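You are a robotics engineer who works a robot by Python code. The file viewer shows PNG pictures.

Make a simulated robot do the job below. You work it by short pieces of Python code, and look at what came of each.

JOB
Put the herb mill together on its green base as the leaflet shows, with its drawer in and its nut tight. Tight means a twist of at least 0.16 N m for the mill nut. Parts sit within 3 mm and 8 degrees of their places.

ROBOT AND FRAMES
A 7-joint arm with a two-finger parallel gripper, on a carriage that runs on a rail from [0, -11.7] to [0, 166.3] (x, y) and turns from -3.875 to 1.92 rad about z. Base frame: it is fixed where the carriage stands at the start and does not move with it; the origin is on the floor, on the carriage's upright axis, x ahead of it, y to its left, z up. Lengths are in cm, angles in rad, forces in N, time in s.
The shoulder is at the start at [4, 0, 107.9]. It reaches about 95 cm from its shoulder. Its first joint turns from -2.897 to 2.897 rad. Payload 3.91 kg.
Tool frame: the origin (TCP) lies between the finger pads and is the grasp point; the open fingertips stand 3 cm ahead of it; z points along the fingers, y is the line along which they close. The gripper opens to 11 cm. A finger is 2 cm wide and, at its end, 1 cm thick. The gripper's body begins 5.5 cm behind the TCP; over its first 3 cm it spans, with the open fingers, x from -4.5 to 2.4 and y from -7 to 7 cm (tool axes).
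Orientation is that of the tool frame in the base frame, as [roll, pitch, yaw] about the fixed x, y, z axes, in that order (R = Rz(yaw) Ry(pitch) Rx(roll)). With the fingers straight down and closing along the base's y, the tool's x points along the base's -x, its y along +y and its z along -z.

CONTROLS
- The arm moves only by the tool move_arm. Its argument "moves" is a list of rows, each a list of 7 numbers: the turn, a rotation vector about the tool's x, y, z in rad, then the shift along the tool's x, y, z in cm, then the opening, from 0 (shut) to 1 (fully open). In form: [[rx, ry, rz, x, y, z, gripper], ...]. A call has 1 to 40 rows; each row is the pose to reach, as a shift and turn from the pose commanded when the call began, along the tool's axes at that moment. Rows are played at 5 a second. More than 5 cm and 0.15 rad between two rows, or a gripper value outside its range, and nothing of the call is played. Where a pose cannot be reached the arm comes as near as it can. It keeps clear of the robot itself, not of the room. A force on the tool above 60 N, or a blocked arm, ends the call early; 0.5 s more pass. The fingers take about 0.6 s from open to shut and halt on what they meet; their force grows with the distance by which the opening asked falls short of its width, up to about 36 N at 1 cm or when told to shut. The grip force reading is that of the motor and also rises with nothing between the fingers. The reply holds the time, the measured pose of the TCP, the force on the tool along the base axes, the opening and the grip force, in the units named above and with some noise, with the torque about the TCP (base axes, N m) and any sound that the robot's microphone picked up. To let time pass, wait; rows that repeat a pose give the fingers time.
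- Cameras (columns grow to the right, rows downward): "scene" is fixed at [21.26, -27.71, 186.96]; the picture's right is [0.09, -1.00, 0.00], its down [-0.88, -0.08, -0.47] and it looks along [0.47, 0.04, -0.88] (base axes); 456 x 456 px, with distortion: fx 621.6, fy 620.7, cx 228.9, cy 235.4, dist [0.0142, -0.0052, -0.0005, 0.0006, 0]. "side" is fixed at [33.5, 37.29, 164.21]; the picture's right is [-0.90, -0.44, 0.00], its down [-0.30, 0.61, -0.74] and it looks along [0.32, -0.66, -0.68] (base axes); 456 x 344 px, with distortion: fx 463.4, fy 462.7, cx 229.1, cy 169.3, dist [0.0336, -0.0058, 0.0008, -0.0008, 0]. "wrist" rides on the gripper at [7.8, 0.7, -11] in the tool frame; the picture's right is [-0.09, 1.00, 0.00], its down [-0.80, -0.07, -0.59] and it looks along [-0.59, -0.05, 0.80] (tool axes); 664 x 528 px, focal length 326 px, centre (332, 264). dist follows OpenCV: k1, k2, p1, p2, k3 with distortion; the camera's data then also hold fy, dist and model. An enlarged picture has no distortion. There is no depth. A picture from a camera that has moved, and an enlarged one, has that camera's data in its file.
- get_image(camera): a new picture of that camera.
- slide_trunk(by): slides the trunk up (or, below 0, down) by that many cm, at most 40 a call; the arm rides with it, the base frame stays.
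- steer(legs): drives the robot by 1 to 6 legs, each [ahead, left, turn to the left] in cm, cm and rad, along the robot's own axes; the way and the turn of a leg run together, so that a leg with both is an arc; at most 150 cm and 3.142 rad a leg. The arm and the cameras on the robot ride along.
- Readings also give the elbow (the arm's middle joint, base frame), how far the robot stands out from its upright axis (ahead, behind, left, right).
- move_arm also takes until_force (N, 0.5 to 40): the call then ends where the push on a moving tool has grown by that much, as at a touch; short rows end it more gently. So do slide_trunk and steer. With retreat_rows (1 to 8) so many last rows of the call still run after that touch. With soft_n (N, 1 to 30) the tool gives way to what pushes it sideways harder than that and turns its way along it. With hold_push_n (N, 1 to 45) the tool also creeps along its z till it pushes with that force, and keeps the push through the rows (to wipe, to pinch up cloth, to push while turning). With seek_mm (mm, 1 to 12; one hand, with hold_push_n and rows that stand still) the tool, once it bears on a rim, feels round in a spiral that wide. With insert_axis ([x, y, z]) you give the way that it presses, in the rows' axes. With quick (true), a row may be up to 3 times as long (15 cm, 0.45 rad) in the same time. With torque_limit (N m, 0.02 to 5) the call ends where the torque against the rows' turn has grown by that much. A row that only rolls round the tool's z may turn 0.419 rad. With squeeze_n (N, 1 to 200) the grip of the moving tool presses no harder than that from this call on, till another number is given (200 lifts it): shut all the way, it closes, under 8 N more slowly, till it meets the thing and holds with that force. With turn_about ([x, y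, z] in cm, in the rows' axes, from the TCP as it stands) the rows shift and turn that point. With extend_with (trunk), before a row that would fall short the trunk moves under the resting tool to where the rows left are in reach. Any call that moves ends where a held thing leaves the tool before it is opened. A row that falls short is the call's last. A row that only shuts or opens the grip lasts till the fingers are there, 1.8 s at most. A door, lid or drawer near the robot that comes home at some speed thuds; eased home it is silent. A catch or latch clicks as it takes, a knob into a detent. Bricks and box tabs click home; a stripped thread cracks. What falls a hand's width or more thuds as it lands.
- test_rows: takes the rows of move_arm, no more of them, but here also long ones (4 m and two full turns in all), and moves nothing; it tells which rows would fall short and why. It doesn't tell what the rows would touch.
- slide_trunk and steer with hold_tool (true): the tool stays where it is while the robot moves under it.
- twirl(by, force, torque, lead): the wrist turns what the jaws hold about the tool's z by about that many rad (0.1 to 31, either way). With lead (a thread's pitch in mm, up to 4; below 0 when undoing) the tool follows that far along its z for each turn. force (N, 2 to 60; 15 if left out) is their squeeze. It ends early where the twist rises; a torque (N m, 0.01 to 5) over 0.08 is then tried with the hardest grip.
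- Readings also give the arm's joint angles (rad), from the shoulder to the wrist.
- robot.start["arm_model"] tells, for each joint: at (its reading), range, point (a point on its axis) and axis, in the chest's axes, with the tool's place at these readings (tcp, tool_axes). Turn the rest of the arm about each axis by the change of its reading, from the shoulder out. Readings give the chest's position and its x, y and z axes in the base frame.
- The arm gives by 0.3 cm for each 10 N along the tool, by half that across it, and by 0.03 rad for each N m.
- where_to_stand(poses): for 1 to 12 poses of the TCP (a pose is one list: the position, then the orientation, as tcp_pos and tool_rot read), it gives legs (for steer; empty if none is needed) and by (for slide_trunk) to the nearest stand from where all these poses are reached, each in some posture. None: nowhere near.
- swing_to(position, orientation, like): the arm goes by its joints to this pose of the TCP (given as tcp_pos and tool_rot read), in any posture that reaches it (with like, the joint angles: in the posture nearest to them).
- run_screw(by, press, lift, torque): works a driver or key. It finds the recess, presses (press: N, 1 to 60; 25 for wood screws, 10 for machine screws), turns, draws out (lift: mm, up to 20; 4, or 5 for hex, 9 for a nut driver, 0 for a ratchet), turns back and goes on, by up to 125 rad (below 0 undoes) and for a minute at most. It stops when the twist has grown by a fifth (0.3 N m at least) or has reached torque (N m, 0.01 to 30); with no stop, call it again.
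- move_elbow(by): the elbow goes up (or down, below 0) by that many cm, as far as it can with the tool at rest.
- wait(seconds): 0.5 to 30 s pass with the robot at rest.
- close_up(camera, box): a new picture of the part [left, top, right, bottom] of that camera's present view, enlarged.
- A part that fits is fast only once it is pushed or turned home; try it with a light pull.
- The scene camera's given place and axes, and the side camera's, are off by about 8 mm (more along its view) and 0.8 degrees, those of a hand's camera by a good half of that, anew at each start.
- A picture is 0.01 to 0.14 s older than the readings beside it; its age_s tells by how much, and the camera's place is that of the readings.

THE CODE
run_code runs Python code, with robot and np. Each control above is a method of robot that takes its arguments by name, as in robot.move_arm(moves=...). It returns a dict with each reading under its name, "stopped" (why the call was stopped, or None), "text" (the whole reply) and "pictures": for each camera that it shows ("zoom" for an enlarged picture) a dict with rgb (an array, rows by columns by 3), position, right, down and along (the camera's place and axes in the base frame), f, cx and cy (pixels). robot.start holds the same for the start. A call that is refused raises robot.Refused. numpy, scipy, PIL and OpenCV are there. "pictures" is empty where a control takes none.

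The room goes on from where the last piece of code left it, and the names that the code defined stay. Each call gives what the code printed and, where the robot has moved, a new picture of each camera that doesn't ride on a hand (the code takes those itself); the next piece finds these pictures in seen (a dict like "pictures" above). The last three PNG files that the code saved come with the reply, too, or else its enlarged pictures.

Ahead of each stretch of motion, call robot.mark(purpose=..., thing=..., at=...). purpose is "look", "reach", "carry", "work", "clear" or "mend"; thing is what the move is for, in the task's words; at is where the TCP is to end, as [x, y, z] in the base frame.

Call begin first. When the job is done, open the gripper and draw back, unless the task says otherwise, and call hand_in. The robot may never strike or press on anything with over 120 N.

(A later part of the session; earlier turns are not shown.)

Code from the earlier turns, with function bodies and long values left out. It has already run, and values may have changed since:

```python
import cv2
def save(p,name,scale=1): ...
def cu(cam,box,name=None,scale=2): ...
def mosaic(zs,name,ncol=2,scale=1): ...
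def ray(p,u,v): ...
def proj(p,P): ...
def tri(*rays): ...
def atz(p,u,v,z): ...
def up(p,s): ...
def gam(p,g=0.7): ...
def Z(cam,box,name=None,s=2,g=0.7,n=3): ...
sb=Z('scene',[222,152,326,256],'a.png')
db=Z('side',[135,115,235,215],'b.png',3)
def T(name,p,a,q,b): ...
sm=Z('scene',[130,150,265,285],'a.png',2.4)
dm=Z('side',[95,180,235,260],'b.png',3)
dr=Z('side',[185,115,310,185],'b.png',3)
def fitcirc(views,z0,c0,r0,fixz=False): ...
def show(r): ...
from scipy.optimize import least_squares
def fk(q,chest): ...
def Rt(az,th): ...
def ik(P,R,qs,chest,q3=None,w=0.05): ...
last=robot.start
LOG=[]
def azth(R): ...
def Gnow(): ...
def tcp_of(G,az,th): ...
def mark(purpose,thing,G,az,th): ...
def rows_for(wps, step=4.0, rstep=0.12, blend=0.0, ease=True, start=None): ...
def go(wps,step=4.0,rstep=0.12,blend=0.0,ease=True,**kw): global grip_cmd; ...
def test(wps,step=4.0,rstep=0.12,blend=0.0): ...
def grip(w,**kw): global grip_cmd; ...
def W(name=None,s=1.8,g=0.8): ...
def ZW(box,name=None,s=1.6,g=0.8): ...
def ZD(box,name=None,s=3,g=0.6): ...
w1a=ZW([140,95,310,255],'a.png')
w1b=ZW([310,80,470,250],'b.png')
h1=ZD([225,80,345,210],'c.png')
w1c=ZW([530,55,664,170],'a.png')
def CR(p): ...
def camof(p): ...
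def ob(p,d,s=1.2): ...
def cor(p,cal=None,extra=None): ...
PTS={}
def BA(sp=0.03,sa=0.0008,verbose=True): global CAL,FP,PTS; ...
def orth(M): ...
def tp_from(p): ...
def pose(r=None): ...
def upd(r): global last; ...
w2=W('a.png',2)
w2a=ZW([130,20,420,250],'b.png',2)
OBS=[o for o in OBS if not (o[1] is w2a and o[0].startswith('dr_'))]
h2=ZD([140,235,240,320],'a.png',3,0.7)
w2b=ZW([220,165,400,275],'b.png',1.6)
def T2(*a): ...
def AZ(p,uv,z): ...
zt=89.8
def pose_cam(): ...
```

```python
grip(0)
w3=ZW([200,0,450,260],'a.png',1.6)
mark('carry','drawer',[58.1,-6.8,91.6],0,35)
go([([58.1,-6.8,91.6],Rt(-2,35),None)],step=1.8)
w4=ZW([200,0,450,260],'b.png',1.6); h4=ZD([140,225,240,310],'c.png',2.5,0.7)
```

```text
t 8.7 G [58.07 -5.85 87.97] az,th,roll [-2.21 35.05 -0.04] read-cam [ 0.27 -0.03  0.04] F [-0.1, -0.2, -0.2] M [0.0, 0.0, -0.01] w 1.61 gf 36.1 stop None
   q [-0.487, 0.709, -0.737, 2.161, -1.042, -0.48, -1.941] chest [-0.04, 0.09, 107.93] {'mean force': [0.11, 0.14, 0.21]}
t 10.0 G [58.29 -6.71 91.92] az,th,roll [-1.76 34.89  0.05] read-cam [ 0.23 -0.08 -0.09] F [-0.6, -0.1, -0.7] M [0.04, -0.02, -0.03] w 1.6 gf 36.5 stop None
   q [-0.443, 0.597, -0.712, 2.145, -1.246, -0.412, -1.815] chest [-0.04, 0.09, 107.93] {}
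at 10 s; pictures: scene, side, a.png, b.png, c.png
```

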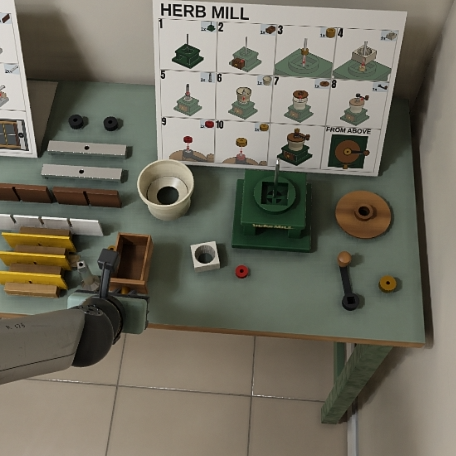

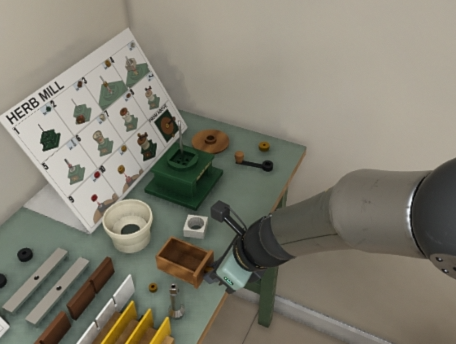

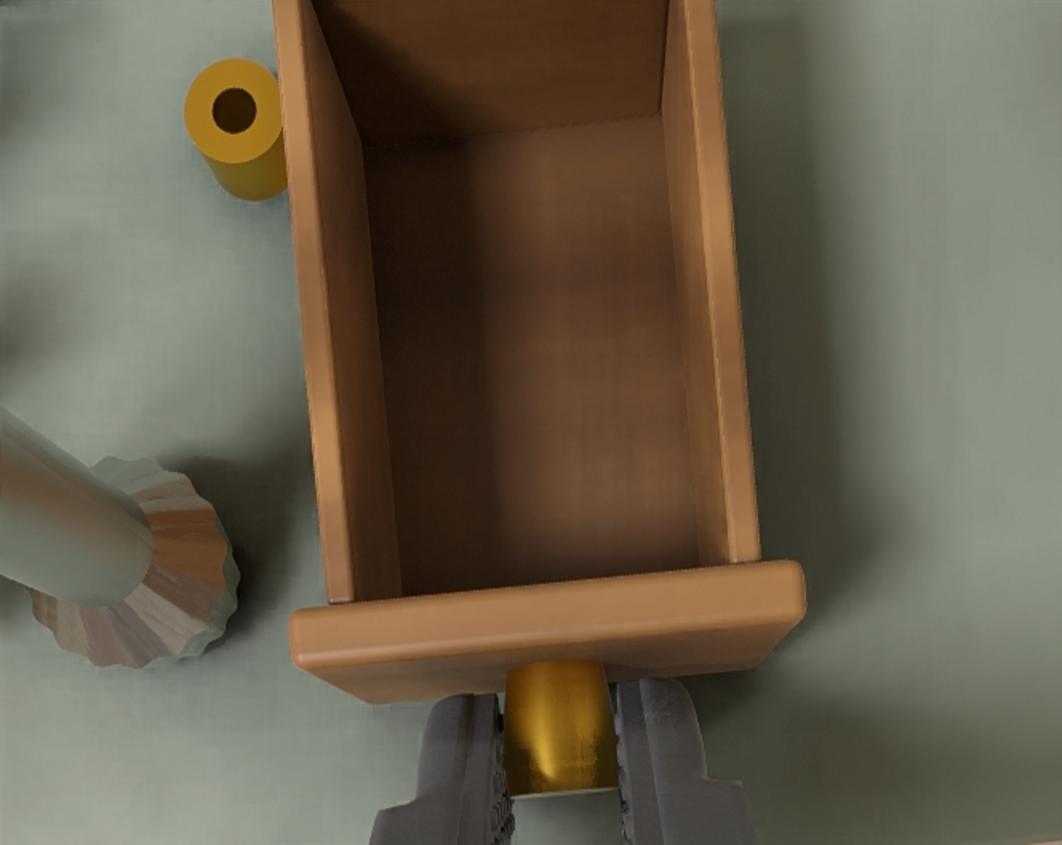

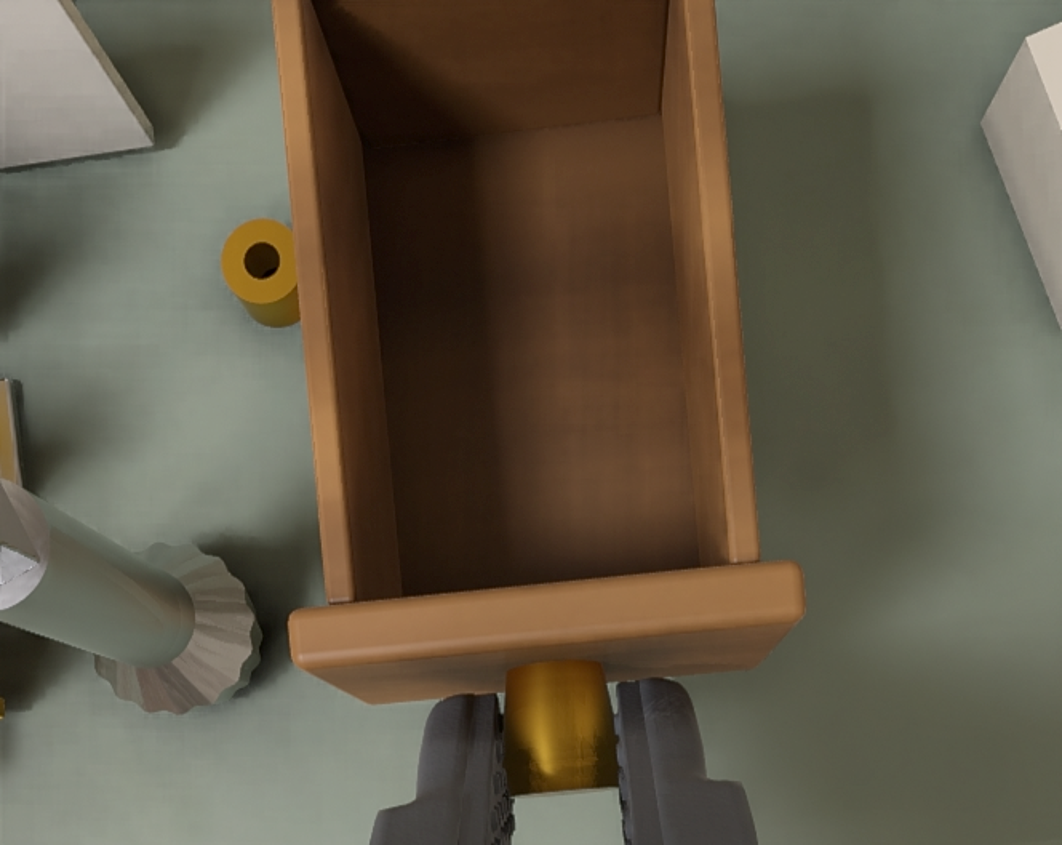

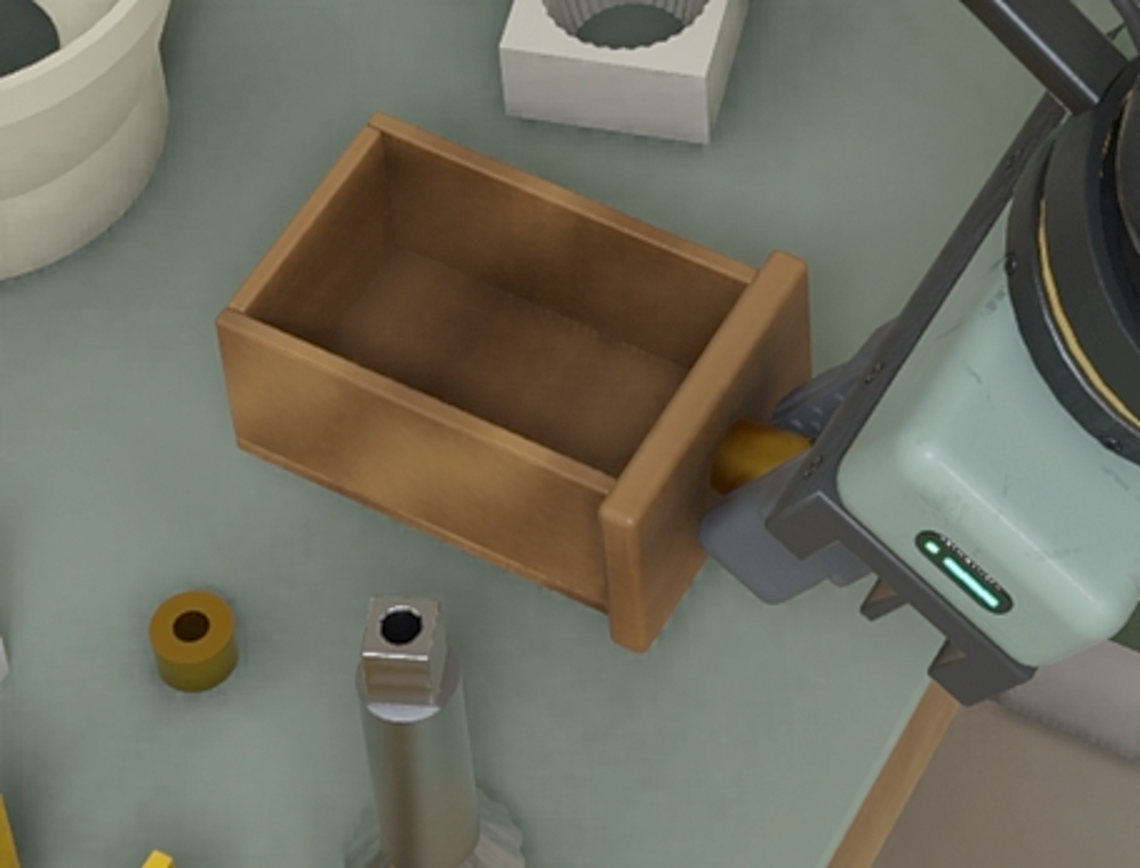

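```python
ob(w3,dict(spacer_top=(234.5,110)),1.2); ob(w4,dict(spacer_top=(262,260.5),white_b=(154,147),ring_FL=(1026,37)),1.2)
mark('carry','drawer',[61.7,-30.16,90.1],0,35)
upd(robot.steer(legs=[[0,-11.75,0]])); print(last['text'])
go([([59.5,-26.5,91.6],Rt(0,35),None),([61.7,-30.16,90.3],Rt(0,35),None)],step=3,blend=0.6)
w5=W('a.png',2); h5=ZD([150,150,240,230],'b.png',3,0.6)
```

```text
t 11.3 G [ 58.21 -18.23  91.77] az,th,roll [-1.75 34.97 -0.01] read-cam [ 0.2  -0.07 -0.03] F [0.7, -0.2, 0.4] M [0.06, 0.04, -0.02] w 1.6 gf 36.1 stop None
   q [-0.443, 0.597, -0.712, 2.147, -1.244, -0.412, -1.817] chest [-0.03, -11.56, 107.89] {}
time: 11.3
tcp_pos: [57.09, -18.26, 93.62]
tool_rot: [3.141, -0.609, -0.032]
ft_force: [0.7, -0.2, 0.4]
moment: [0.06, 0.04, -0.02]
grip_width: 1.6
grip_force: 36.1
joint angles: [-0.443, 0.597, -0.712, 2.147, -1.244, -0.412, -1.817]
elbow: [26.51, -3.58, 137.87]
trunk travel left (down, up): [-52.5, 6.5]
robot x, y, heading: [-0.12, -11.5, 0.001]
stands out: [59.7, 20.9, 198.9, 21.1]
chest position: [-0.03, -11.56, 107.89]
chest axes: [[1.0, 0.0, 0.0], [0.0, 1.0, 0.0001], [0.0, -0.0001, 1.0]]
t 13.0 G [ 61.93 -30.38  90.46] az,th,roll [-0.26 34.82  0.15] read-cam [-0.01  0.12 -0.17] F [0.7, 0.4, -0.4] M [-0.02, 0.0, -0.01] w 1.6 gf 36.5 stop None
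   q [-0.154, 0.756, -0.709, 1.922, -1.44, -0.606, -1.77] chest [-0.04, -11.6, 107.89] {}
at 13 s; pictures: scene, side, a.png, b.png
```

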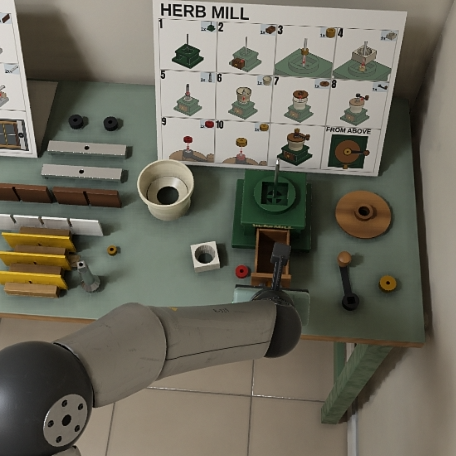

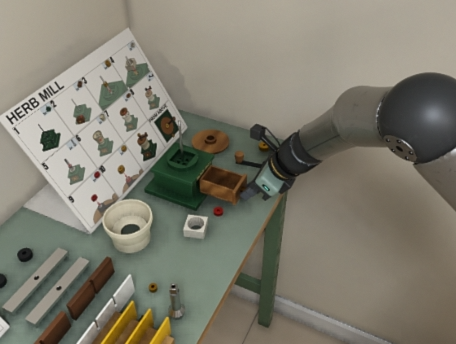

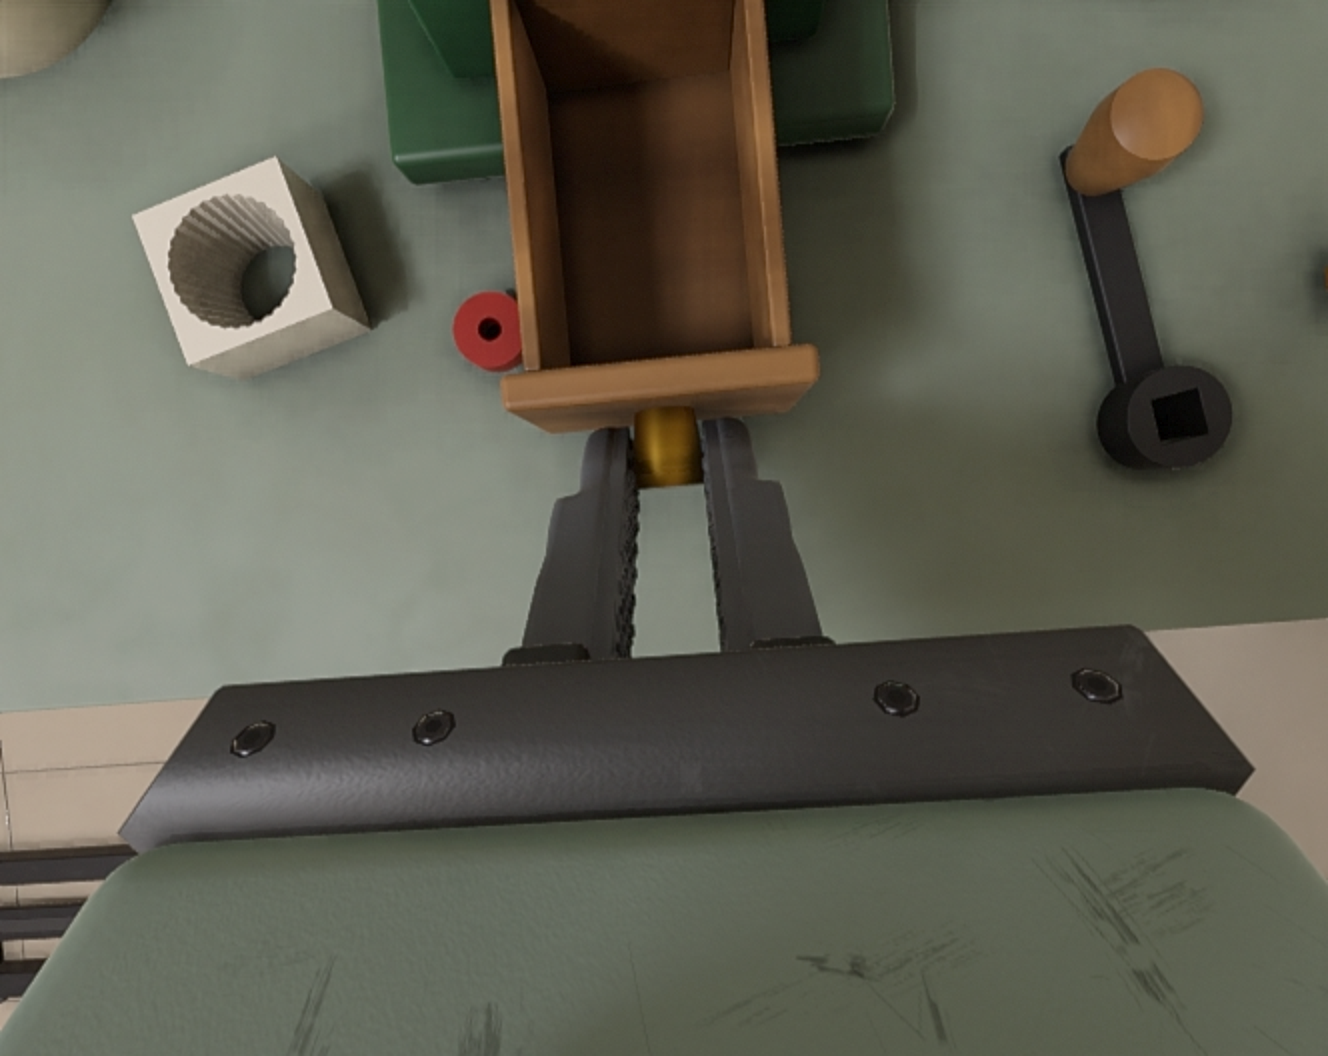

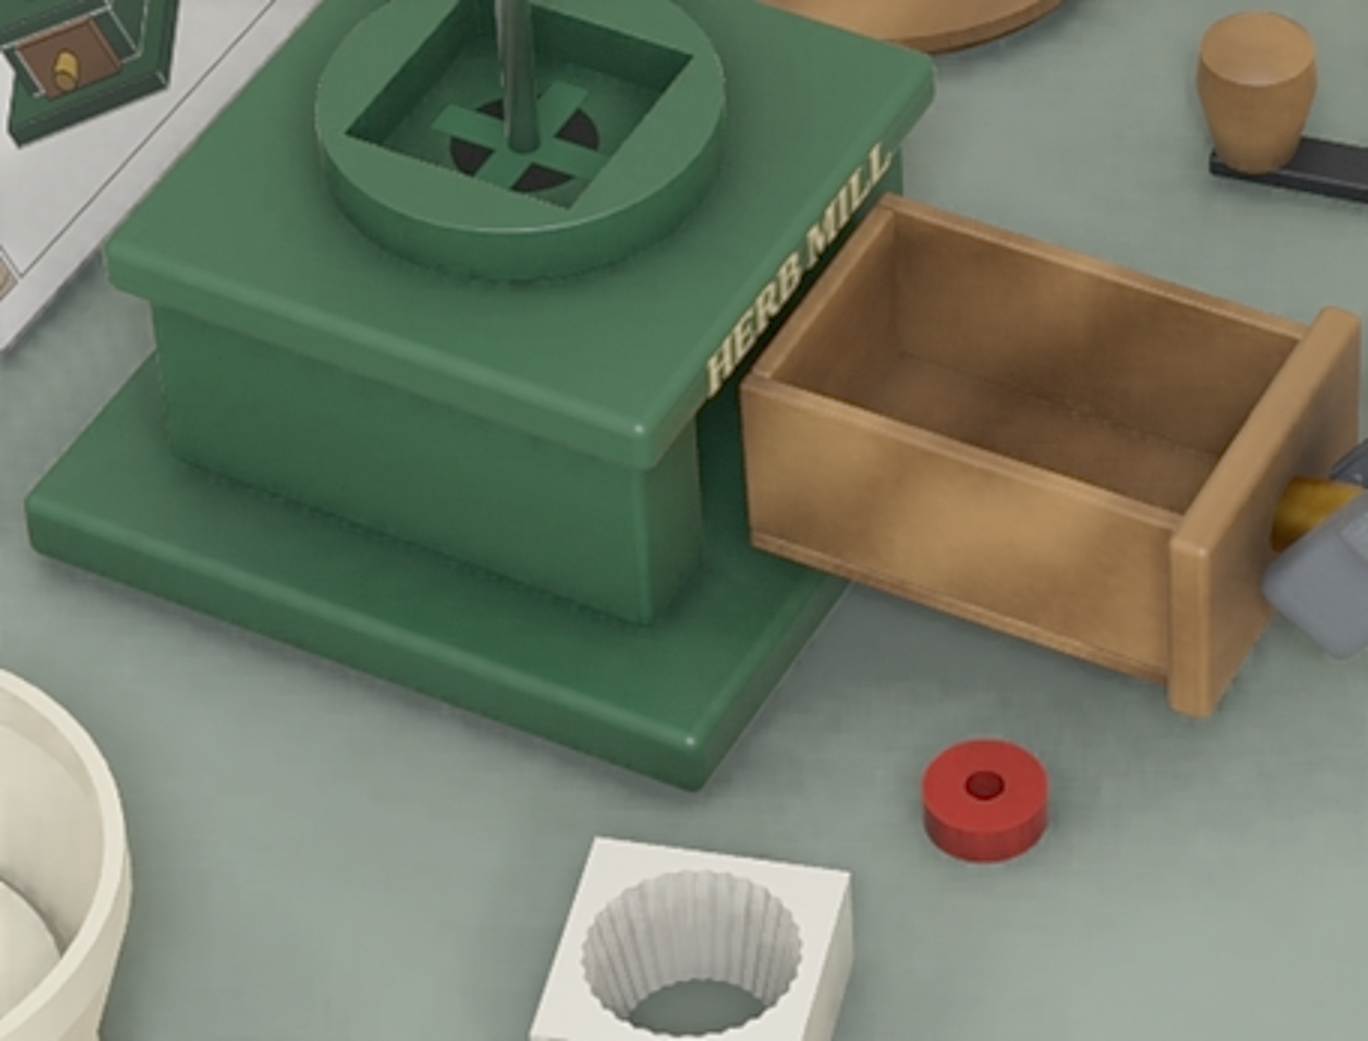

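```python
ob(w5,dict(ring_FL=(132,216),ring_FR=(276,156.5),ring_NR=(334,307),ring_NL=(188,366),washer_top=(489.5,329),crank_FL=(1150,399),crank_FR=(1200,387),crank_NR=(1209,433),crank_NL=(1159,445)),1.0)
BA(sp=0.05,sa=0.001,verbose=('ring','rod','sock','washer','spacer','white','tab'))
s5=Z('scene',[230,200,320,290],'a.png',2.4,0.55)
print(T2(h5,(345,133),sb,(353,258)),T2(h5,(568,210),sb,(341,455)))
```

```text
cost 52.2 n 164
[[-0.009  -0.0025  0.0105 -0.172   0.0553  0.8587]
 [ 0.0014  0.0002 -0.0034 -0.0723 -0.1103 -0.7512]
 [ 0.0002  0.0065  0.0041 -0.2047 -0.2897  0.0265]] [-0.025  0.04  -0.006] sd wrist [0.0018 0.0015 0.0018 0.0271 0.0498 0.0951]
[('ring_NLb', 1, array([ 1., -2.])), ('crank_FL', 1, array([-2. , -2.8])), ('crank_NL', 1, array([-2. ,  0.7])), ('finger', (304, 310), array([-0.3,  2.4])), ('finger', (1136, 1028), array([ 0.9, -1.9]))]
ring_FL [ 70.31 -15.94  88.08] [0.06 0.04 0.11]
ring_FR [ 71.51 -20.18  88.08] [0.06 0.04 0.11]
ring_NL [ 66.06 -17.13  88.1 ] [0.06 0.03 0.11]
ring_NLb [ 66.05 -17.11  86.  ] [0.06 0.04 0.12]
ring_NR [ 67.29 -21.39  88.08] [0.06 0.04 0.11]
rodfoot [ 78.33 -30.11  93.32] [0.17 0.11 0.25]
rodtip [ 78.3  -30.05 105.  ] [0.16 0.11 0.22]
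sock_FL [ 80.53 -27.81  94.47] [0.09 0.06 0.12]
sock_FR [ 80.58 -32.36  94.47] [0.09 0.07 0.12]
sock_NL [ 75.99 -27.83  94.47] [0.08 0.06 0.12]
sock_NR [ 76.03 -32.35  94.46] [0.08 0.06 0.12]
spacer_top [69.01 -1.85 86.76] [0.07 0.05 0.12]
tabcorner [ 56.3  -56.41  86.01] [0.11 0.11 0.12]
washer_top [ 66.71 -25.28  86.71] [0.06 0.04 0.12]
white_b [71.94  0.24 86.02] [0.08 0.06 0.12]
(array([ 80.527, -27.8  ,  94.505]), array([0.01, 0.01])) (array([ 76.011, -27.828,  94.448]), array([0.02, 0.02]))
at 13 s; pictures: a.png
```

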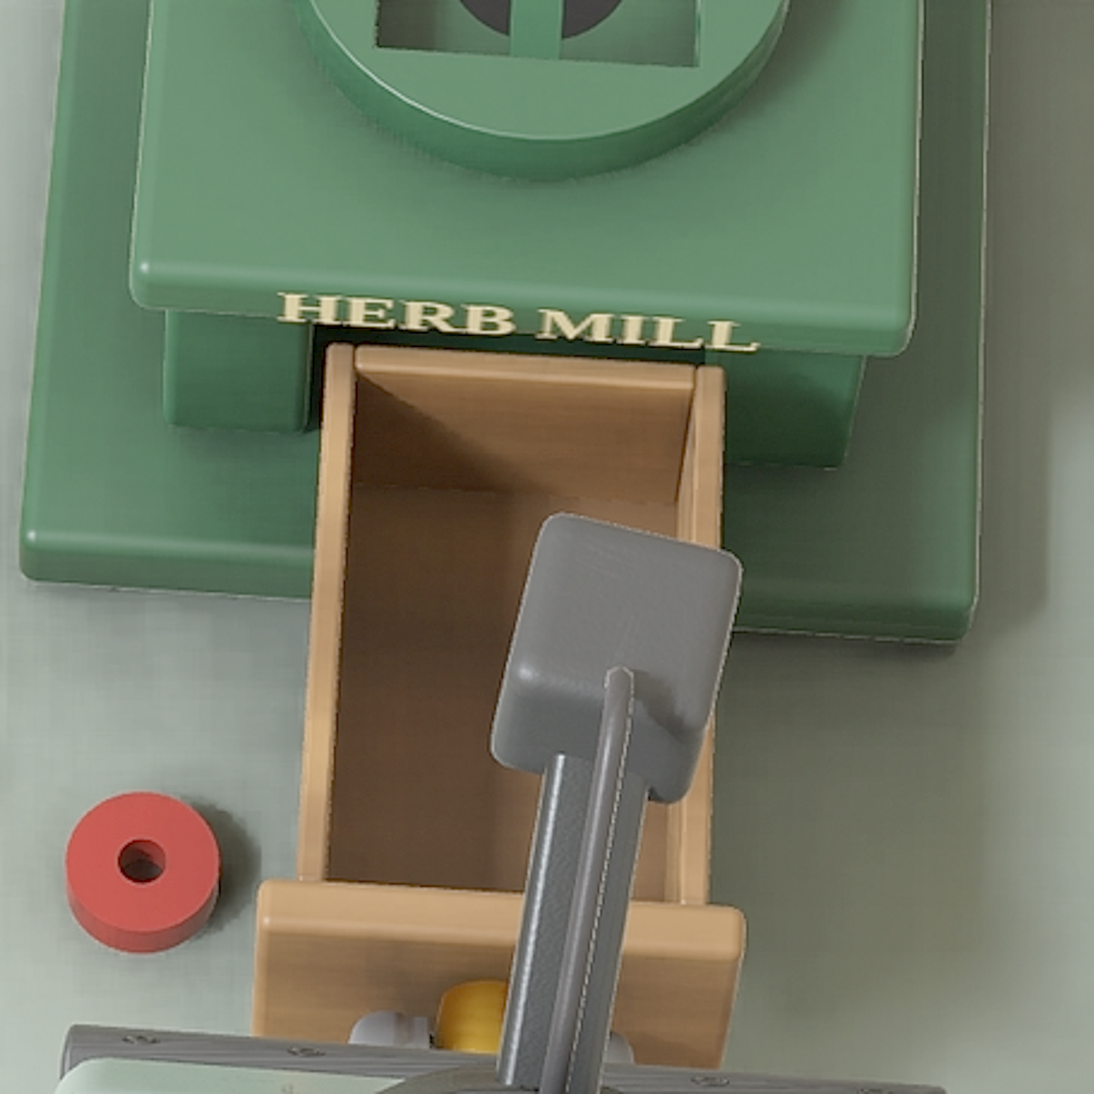

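```python
def AX_(p,uv,x,ax=0):
    o,d=ray(cor(p),*uv); return o+d*(x-o[ax])/d[ax]
print('bL',T2(s5,(327,342),h5,(740,378)),'bR',T2(s5,(725,366),h5,(888,195)))
print('fL',T2(s5,(299,884),h5,(1174,529)),T2(w5,(525,371),h5,(1174,529)),'fR',T2(s5,(708,906),h5,(1311,327)),T2(w5,(791,345),h5,(1311,327)))
print('drawer bottom back L',AX_(h5,(752,545),-27.6,1),'front',AX_(h5,(1168,683),-27.6,1))
print('pillar foot L out',T2(s5,(165,425),h5,(650,624)),T2(w5,(452,79),h5,(650,624)),T2(w5,(452,79),s5,(165,425)))
print('top plate under NL',T2(s5,(130,306),h5,(648,472)))
for uv in ((310,335),(307,425),(705,353),(163,320),(864,362)): print(AX_(s5,uv,73.4))
print([AX_(sb,uv,73.4) for uv in ((296,665),(294,725),(581,682),(577,742))])
print('plate bottom', T2(s5,(18,579),h5,(697,795)),T2(w5,(410,185),h5,(697,795)))
```

```text
bL (array([ 72.475, -27.437,  92.218]), array([0.03, 0.03])) bR (array([ 72.592, -33.072,  91.963]), array([0.03, 0.03]))
fL (array([ 64.144, -27.575,  92.065]), array([0.04, 0.04])) (array([ 64.22 , -27.553,  92.111]), array([0.05, 0.05])) fR (array([ 64.191, -33.144,  92.097]), array([0.01, 0.01])) (array([ 64.252, -33.151,  92.083]), array([0.06, 0.06]))
drawer bottom back L [ 72.549 -27.6    87.933] front [ 64.274 -27.6    88.209]
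pillar foot L out (array([ 73.248, -25.144,  87.85 ]), array([0.02, 0.02])) (array([ 73.326, -25.196,  87.821]), array([0.04, 0.04])) (array([ 73.315, -25.169,  87.804]), array([0.06, 0.06]))
top plate under NL (array([ 72.744, -24.621,  92.323]), array([0., 0.]))
[ 73.4   -27.185  90.612]
[ 73.4   -27.226  87.833]
[ 73.4   -32.843  90.891]
[ 73.4   -25.063  90.758]
[ 73.4  -35.11  90.95]
[array([ 73.4  , -27.232,  90.511]), array([ 73.4  , -27.271,  87.944]), array([ 73.4  , -32.909,  90.624]), array([ 73.4  , -33.026,  88.061])]
plate bottom (array([ 71.277, -23.125,  86.34 ]), array([0.01, 0.01])) (array([ 71.363, -23.177,  86.306]), array([0.07, 0.07]))
at 13 s; pictures: none, as the robot has not moved
```

```python
mark('work','drawer',[71.2,-30.1,90.1],-0.7,35)
go([([62.1,-30.12,90.22],Rt(-0.7,34.9),None)],step=0.3)
```

```text
t 14.0 G [ 62.   -30.09  90.05] az,th,roll [-0.22 34.73  0.22] read-cam [ 0.14  0.03 -0.05] F [1.0, 0.2, -0.7] M [0.0, 0.04, -0.01] w 1.6 gf 36.4 stop None
   q [-0.157, 0.761, -0.703, 1.918, -1.431, -0.6, -1.772] chest [-0.03, -11.6, 107.89] {}
at 14 s; pictures: scene, side
```

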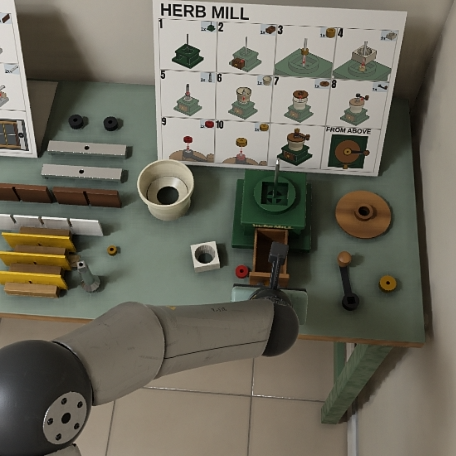

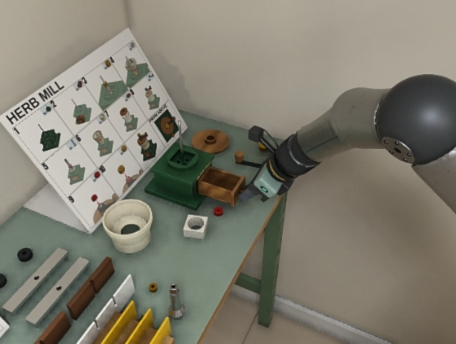

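```python
go([([62.6,-30.14,90.12],Rt(-0.55,34.9),None),([70.6,-30.12,90.1],Rt(-0.55,34.9),None)],step=0.5,until_force=5)
w6=W('a.png',1.6); h6=ZD([150,150,240,230],'b.png',2.4,0.6)
```

```text
t 18.7 G [ 70.42 -30.03  90.16] az,th,roll [-0.75 35.23 -0.41] read-cam [-0.06 -0.03 -0.05] F [0.0, -0.7, -0.9] M [0.01, 0.05, -0.03] w 1.6 gf 36.5 stop stopped in row 19: the force on the tool changed by as much as was asked; the commanded pose now lies on the row's line, as far along as the tool got
   q [-0.143, 0.906, -0.707, 1.62, -1.6, -0.623, -1.449] chest [-0.03, -11.6, 107.84] {'stopped in row 19': "the force on the tool changed by as much as was asked; the commanded pose now lies on the row's line, as far along as the tool got"}
at 19 s; pictures: scene, side, a.png, b.png
```

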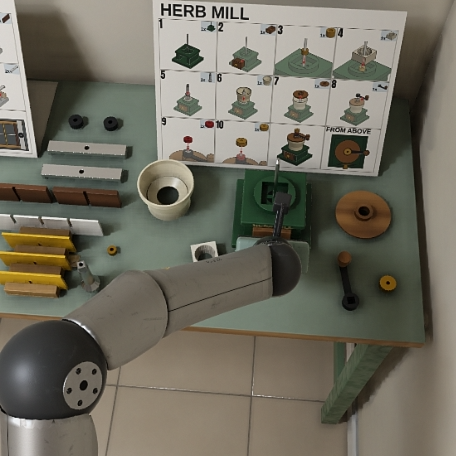

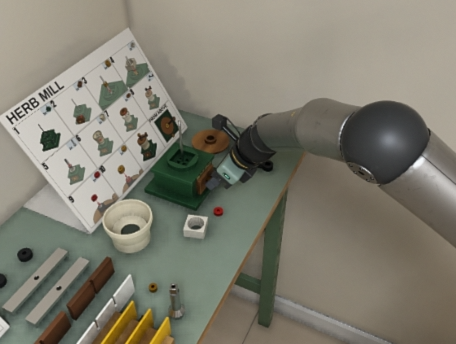

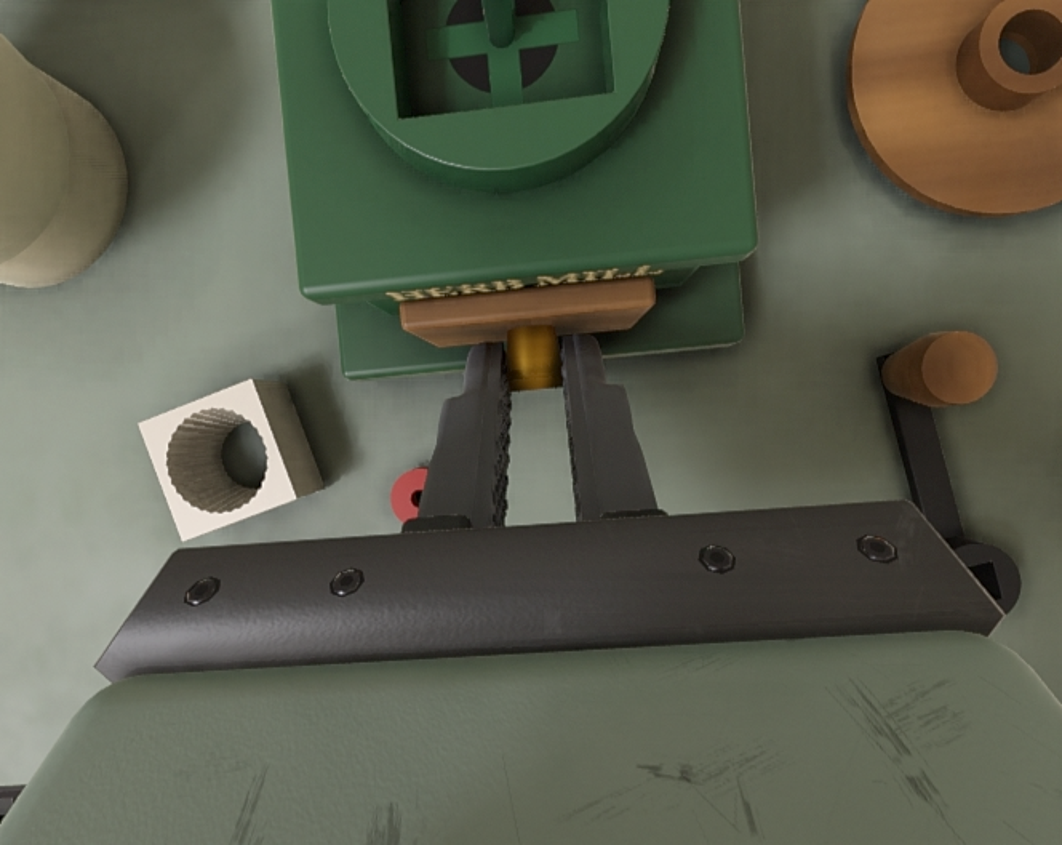

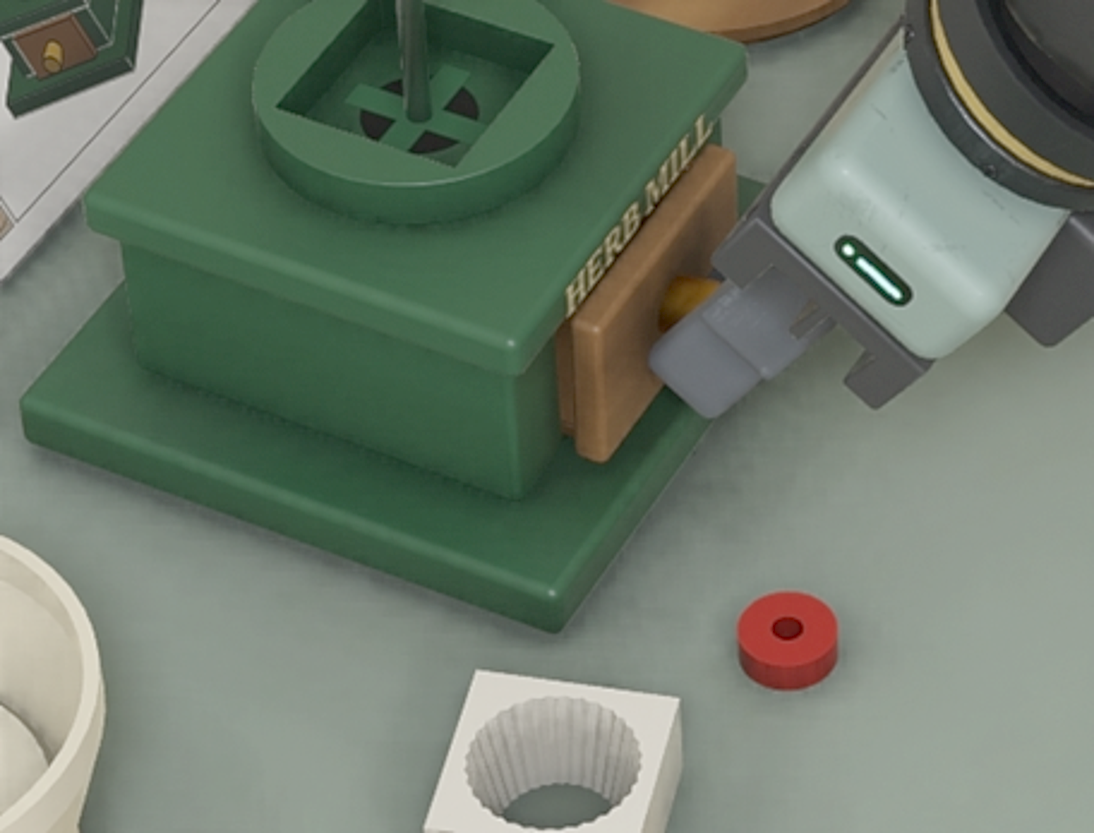

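```python
ob(w6,dict(ring_FL=(138,423),ring_FR=(252,379),ring_NR=(297,498),ring_NL=(184,541),sock_NL=(398,119),sock_NR=(613,92),lid_top=(1034,42)),1.0)
go([([70.42,-30.05,89.95],Rt(-0.6,35.1),None),([71.4,-30.08,89.95],Rt(-0.55,35.0),None)],step=0.15,until_force=6)
w7=W('a.png',1.6); h7=ZD([150,150,240,230],'b.png',2.4,0.6)
```

```text
t 20.8 G [ 70.73 -29.98  90.  ] az,th,roll [-0.76 35.05  0.1 ] read-cam [ 0.28 -0.16  0.02] F [-0.7, -0.3, -0.4] M [0.0, 0.06, -0.01] w 1.6 gf 36.3 stop stopped in row 8: the force on the tool changed by as much as was asked; the commanded pose now lies on the row's line, as far along as the tool got
   q [-0.145, 0.916, -0.709, 1.604, -1.607, -0.616, -1.435] chest [-0.03, -11.6, 107.84] {'stopped in row 8': "the force on the tool changed by as much as was asked; the commanded pose now lies on the row's line, as far along as the tool got"}
at 21 s; pictures: scene, side, a.png, b.png
```

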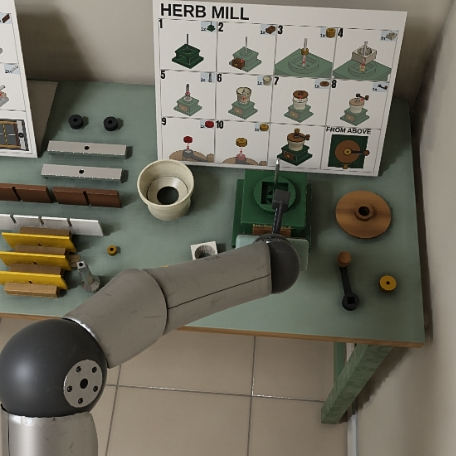

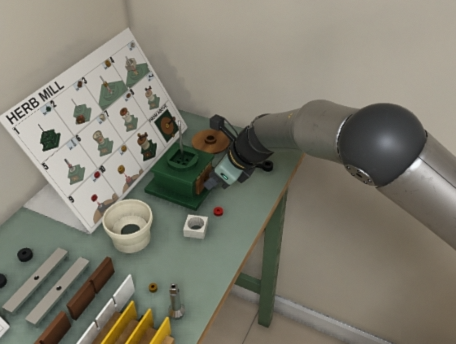

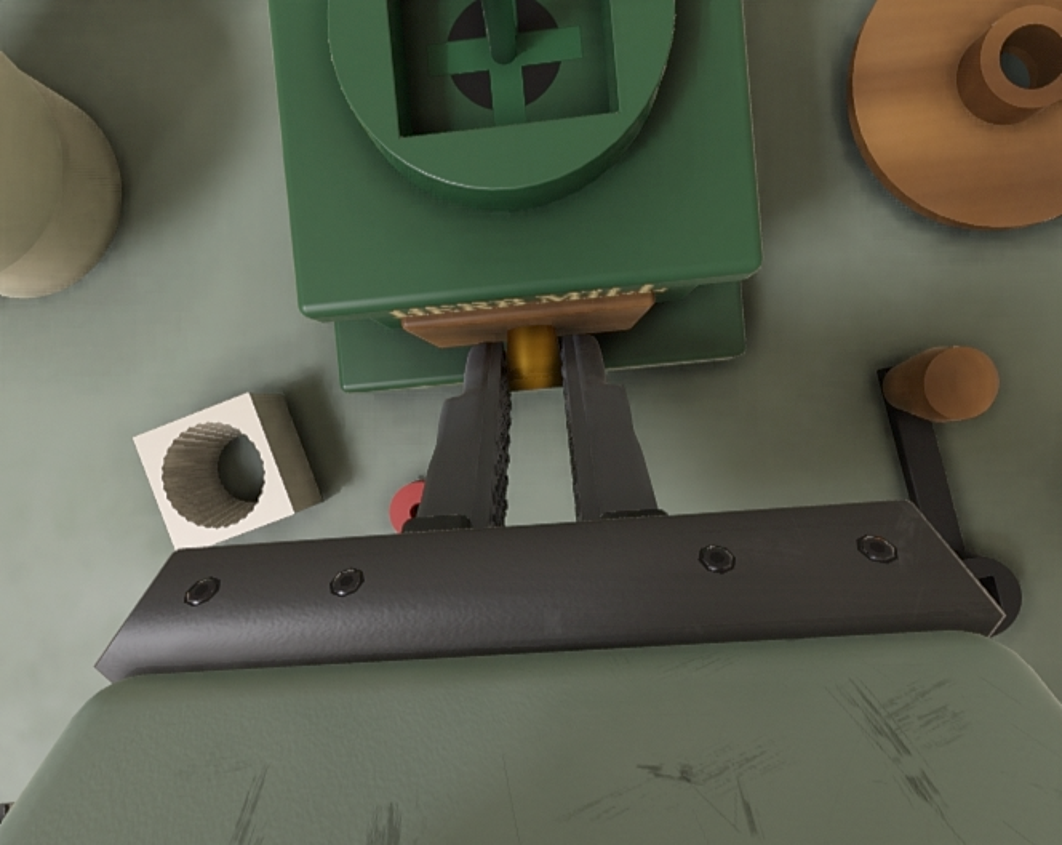

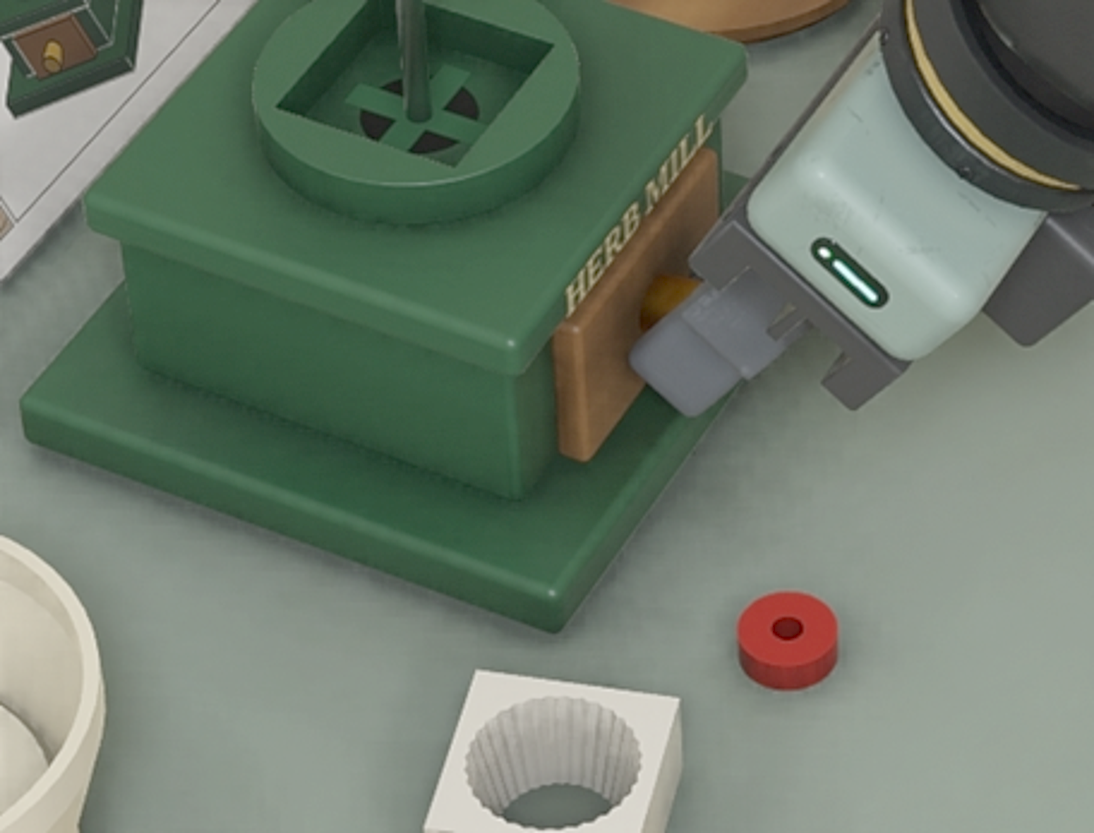

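```python
ob(w7,dict(ring_FL=(133,437),ring_FR=(249,393),ring_NR=(294,513),sock_NL=(400,137),sock_NR=(619,111),lid_top=(1035,56)),1.0)
BA(sp=0.1,sa=0.0015,verbose=('ring','rod','sock','washer','spacer','white','tab','lid'))
def pnp(pics,sp=0.12,sa=0.002,extra=()):
    os_=[o for o in OBS if any(o[1] is p for p in pics) and o[0] in PTS]+list(extra)
    def res(x): return np.concatenate([(proj(cor(o[1],None,x),PTS[o[0]])-o[2])/o[3] for o in os_]+[x[:3]/sa,x[3:]/sp])
    x=least_squares(res,np.zeros(6)).x
    return tp_from(cor(pics[0],np.zeros((3,6)),x)),x
for pics,i in (([w1a,w1b,w1c],1),([w2,w2a],2),([w5],7),([w6],9),([w7],10)):
    L=LOG[i]; (p,R),x=pnp(pics)
    print(L['time'],'cam',(tp_from(pics[0])[0]-p).round(2),'read',(np.array(L['tcp_pos'])-p).round(2),'fk',(fk(np.array(L['joint angles']),np.array(L['chest position']))[0]-p).round(2),x[:3].round(4))
print(T2(w7,(401,322),h7,(574,337)),T2(w7,(436,347),h7,(583,463)),T2(w7,(398,328),h7,(517,499)))
h7b=ZD([170,165,220,205],'b.png',2.4,0.55)
```

```text
cost 54.1 n 190
[[-0.0091 -0.0002  0.0121 -0.4418  0.0942  1.0416]
 [ 0.0035  0.0019 -0.0011 -0.185   0.1323 -0.5598]
 [-0.0002  0.0056  0.0055 -0.191  -0.2941  0.0151]] [-0.025  0.043 -0.005] sd wrist [0.0022 0.0017 0.0018 0.0307 0.0535 0.0953]
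[('crank_FL', 1, array([-2.1, -2.7])), ('crank_NL', 1, array([-2.2,  0.7])), ('finger', (304, 310), array([-0.3,  2.1])), ('finger', (1136, 1028), array([ 1., -2.]))]
lid_top [ 79.7  -46.57  87.95] [0.11 0.1  0.14]
ring_FL [ 70.26 -15.94  88.12] [0.07 0.05 0.12]
ring_FR [ 71.44 -20.19  88.12] [0.07 0.05 0.12]
ring_NL [ 66.01 -17.13  88.12] [0.06 0.04 0.12]
ring_NLb [ 66.   -17.11  86.05] [0.07 0.05 0.13]
ring_NR [ 67.22 -21.38  88.13] [0.06 0.04 0.12]
rodfoot [ 78.19 -30.09  93.39] [0.17 0.11 0.25]
rodtip [ 78.16 -30.01 105.04] [0.16 0.11 0.22]
sock_FL [ 80.39 -27.8   94.55] [0.09 0.06 0.12]
sock_FR [ 80.43 -32.33  94.55] [0.09 0.07 0.12]
sock_NL [ 75.86 -27.79  94.55] [0.08 0.05 0.12]
sock_NR [ 75.89 -32.32  94.54] [0.08 0.06 0.12]
spacer_top [68.98 -1.89 86.81] [0.08 0.06 0.13]
tabcorner [ 56.2  -56.41  86.05] [0.12 0.13 0.13]
washer_top [ 66.64 -25.26  86.76] [0.07 0.05 0.13]
white_b [71.91  0.19 86.07] [0.09 0.07 0.13]
5.3 cam [ 0.04 -0.01  0.01] read [ 0.08 -0.1  -0.19] fk [ 0.06 -0.08 -0.12] [-0.     0.001  0.   ]
6.9 cam [ 0.01  0.02 -0.03] read [ 0.21 -0.06 -0.03] fk [ 0.1   0.04 -0.05] [ 0.001  0.002 -0.   ]
13.0 cam [ 0.17 -0.07  0.03] read [ 0.16  0.05 -0.14] fk [ 0.05 -0.03 -0.31] [-0.001 -0.     0.   ]
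18.7 cam [ 0.03  0.01 -0.05] read [-0.03 -0.02 -0.1 ] fk [ 0.09 -0.1  -0.23] [-0.001 -0.001 -0.001]
20.8 cam [-0.13  0.03 -0.04] read [ 0.15 -0.13 -0.02] fk [ 0.07 -0.18 -0.14] [ 0.001 -0.    -0.001]
(array([ 72.445, -26.664,  91.874]), array([0.01, 0.01])) (array([ 72.317, -26.655,  88.023]), array([0.09, 0.09])) (array([ 73.196, -25.318,  87.687]), array([0.15, 0.15]))
at 21 s; pictures: b.png
```

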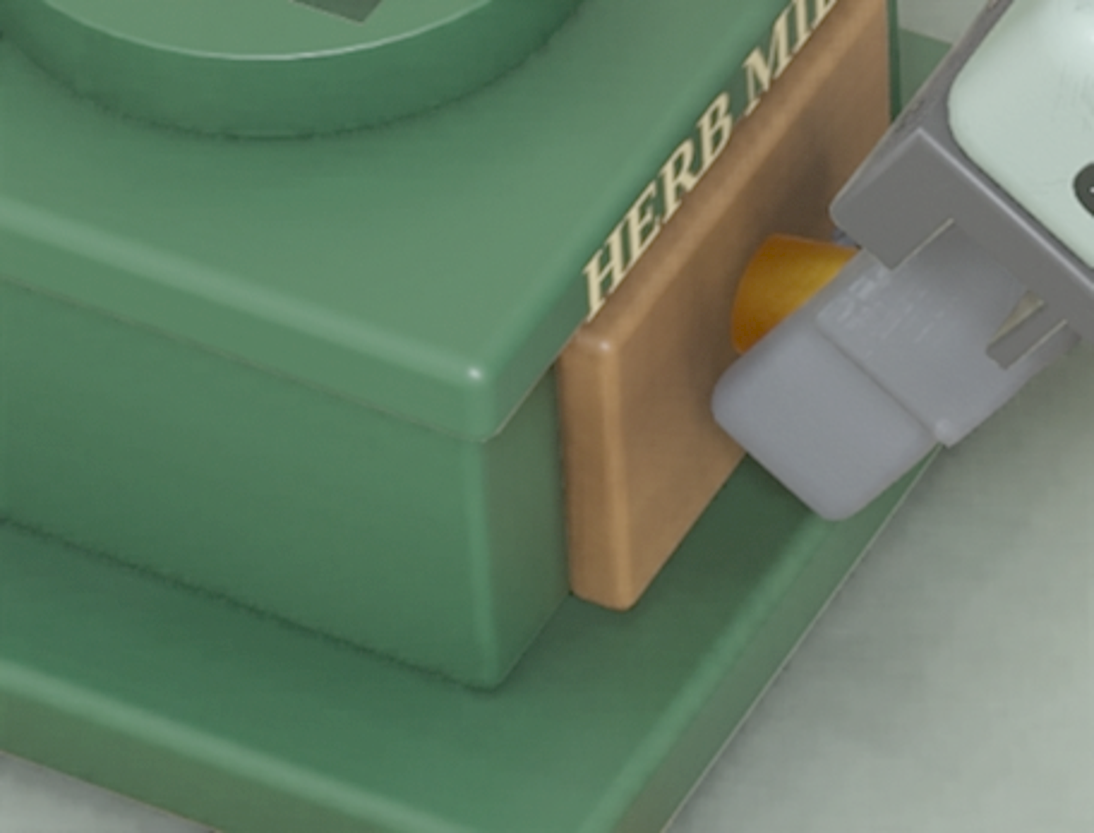

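```python
def circ(c,r,z,n=90):
    a=np.linspace(0,2*np.pi,n); return np.stack([c[0]+r*np.cos(a),c[1]+r*np.sin(a),np.full(n,z)],1)
def overlay(p,sets,name=None,g=0.7,cam=None,crop=None,sc=1):
    im=gam(p,g).copy(); q=cam or cor(p); cols=[(255,0,0),(0,255,255),(255,255,0),(255,0,255),(0,255,0),(255,255,255)]
    o=np.zeros(2)
    if crop: im=im[crop[1]:crop[3],crop[0]:crop[2]]; o=np.array(crop[:2])
    im=np.ascontiguousarray(cv2.resize(im,None,fx=sc,fy=sc,interpolation=cv2.INTER_CUBIC))
    for k,S in enumerate(sets):
        for u,v in (proj(q,np.atleast_2d(S))-o+.5)*sc-.5: cv2.circle(im,(int(round(u)),int(round(v))),1,cols[k%6],-1)
    if name: save(im,name)
    return im
def rad(p,c_uv,e_uvs,z): 
    c=AZ(p,c_uv,z); return c,np.array([np.linalg.norm(AZ(p,e,z)-c) for e in e_uvs])
def botz(p,c,r,uv):
    zs=np.arange(84.5,c[2],0.005); d=[abs(np.linalg.norm((AZ(p,uv,z)-c)[:2])-r) for z in zs]; i=[k for k in range(1,len(d)-1) if d[k]<=d[k-1] and d[k]<=d[k+1]]; return zs[i]
for nm,p,cuv,es,buv in [('spacer_top',w3,(234.5,110),[(185,112),(235,58),(235,163)],(255,200)),('spacer_top',h2,(229,629),[(180,633),(279,627),(229,586)],(235,707)),('washer_top',h5,(985,785),[(923,785),(1048,787),(985,740)],(985,861)),('washer_top',s5,(141,861),[(66,861),(218,863),(141,792)],(144,952)),('nut_top',dr,(866,463),[(808,465),(924,465),(866,429)],(865,539)),('nut_top',w1c,(945,352),[(846,352),(1045,352),(945,256)],(797,454))]:
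    c,rs=rad(p,cuv,es,PTS[nm][2]); print(nm,c,rs,botz(p,c,rs.mean(),buv))
print('holes',rad(w3,(234.5,110),[(213,110),(256,110)],86.8)[1],rad(s5,(141,861),[(118,861),(165,861)],86.76)[1],rad(w1c,(945,352),[(921,352),(969,352)],87.6)[1])
print('rod',np.linalg.norm(AX_(sb,(473,110),78.16)-AX_(sb,(505,112),78.16)),AX_(sb,(489,108),77.86),np.linalg.norm(AX_(sb,(476,80),78.16)-AX_(sb,(508,82),78.16)))
print('hopper',fitcirc([(cor(sm),[(59,275),(305,73),(517,262),(270,460),(120,150)]),(cor(dm),[(71,520),(350,316),(557,470),(270,672)])],93,(80,-10),5))
# hand outline in tool axes
p,R=h1['tp']
for uv,y in (((437,738),-5.6),((497,693),-5.6),((607,904),-5.6),((672,857),-5.6),((592,650),-5.3),((735,783),-5.3),((783,840),-3),((885,770),-3)):
    o,d=ray(cor(h1),*uv); o=R.T@(o-p); d=R.T@d; print(uv,o+d*(y-o[1])/d[1])
p,R=w5['tp']
for uv,z in (((218,688),-5.5),((1137,626),-5.5),((120,835),-7.2),((1254,768),-7.2)):
    o,d=ray(cor(w5),*uv); o=R.T@(o-p); d=R.T@d; print(uv,o+d*(z-o[2])/d[2])
```

```text
spacer_top [68.916 -1.911 86.81 ] [0.783 0.792 0.809] [85.815]
spacer_top [68.982 -1.886 86.81 ] [0.77  0.789 0.802] [85.82]
washer_top [ 66.62  -25.25   86.758] [1.081 1.1   1.068] [85.99]
washer_top [ 66.629 -25.252  86.758] [1.081 1.11  1.096] [85.995]
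nut_top [ 65.931 -50.416  87.657] [1.389 1.38  1.287] [86.43]
nut_top [ 65.966 -50.369  87.657] [1.391 1.4   1.383] [86.425]
holes [0.34  0.339] [0.331 0.346] [0.337 0.337]
rod 0.5836153148804225 [ 77.86  -30.015 103.797] 0.5786258374205633
hopper (array([ 80.107, -10.726,   5.01 ,  92.657]), np.float64(0.08782915004461422))
(437, 738) [ 2.253 -5.6   -5.749]
(497, 693) [ 2.251 -5.6   -7.779]
(607, 904) [-2.305 -5.6   -5.736]
(672, 857) [-2.226 -5.6   -7.912]
(592, 650) [  1.768  -5.3   -10.01 ]
(735, 783) [ -1.795  -5.3   -10.145]
(783, 840) [-3.943 -3.    -7.662]
(885, 770) [ -3.853  -3.    -10.823]
(218, 688) [ 2.286 -5.475 -5.5  ]
(1137, 626) [ 2.302  5.445 -5.5  ]
(120, 835) [ 2.03  -5.705 -7.2  ]
(1254, 768) [ 2.095  5.621 -7.2  ]
at 21 s; pictures: none, as the robot has not moved
```

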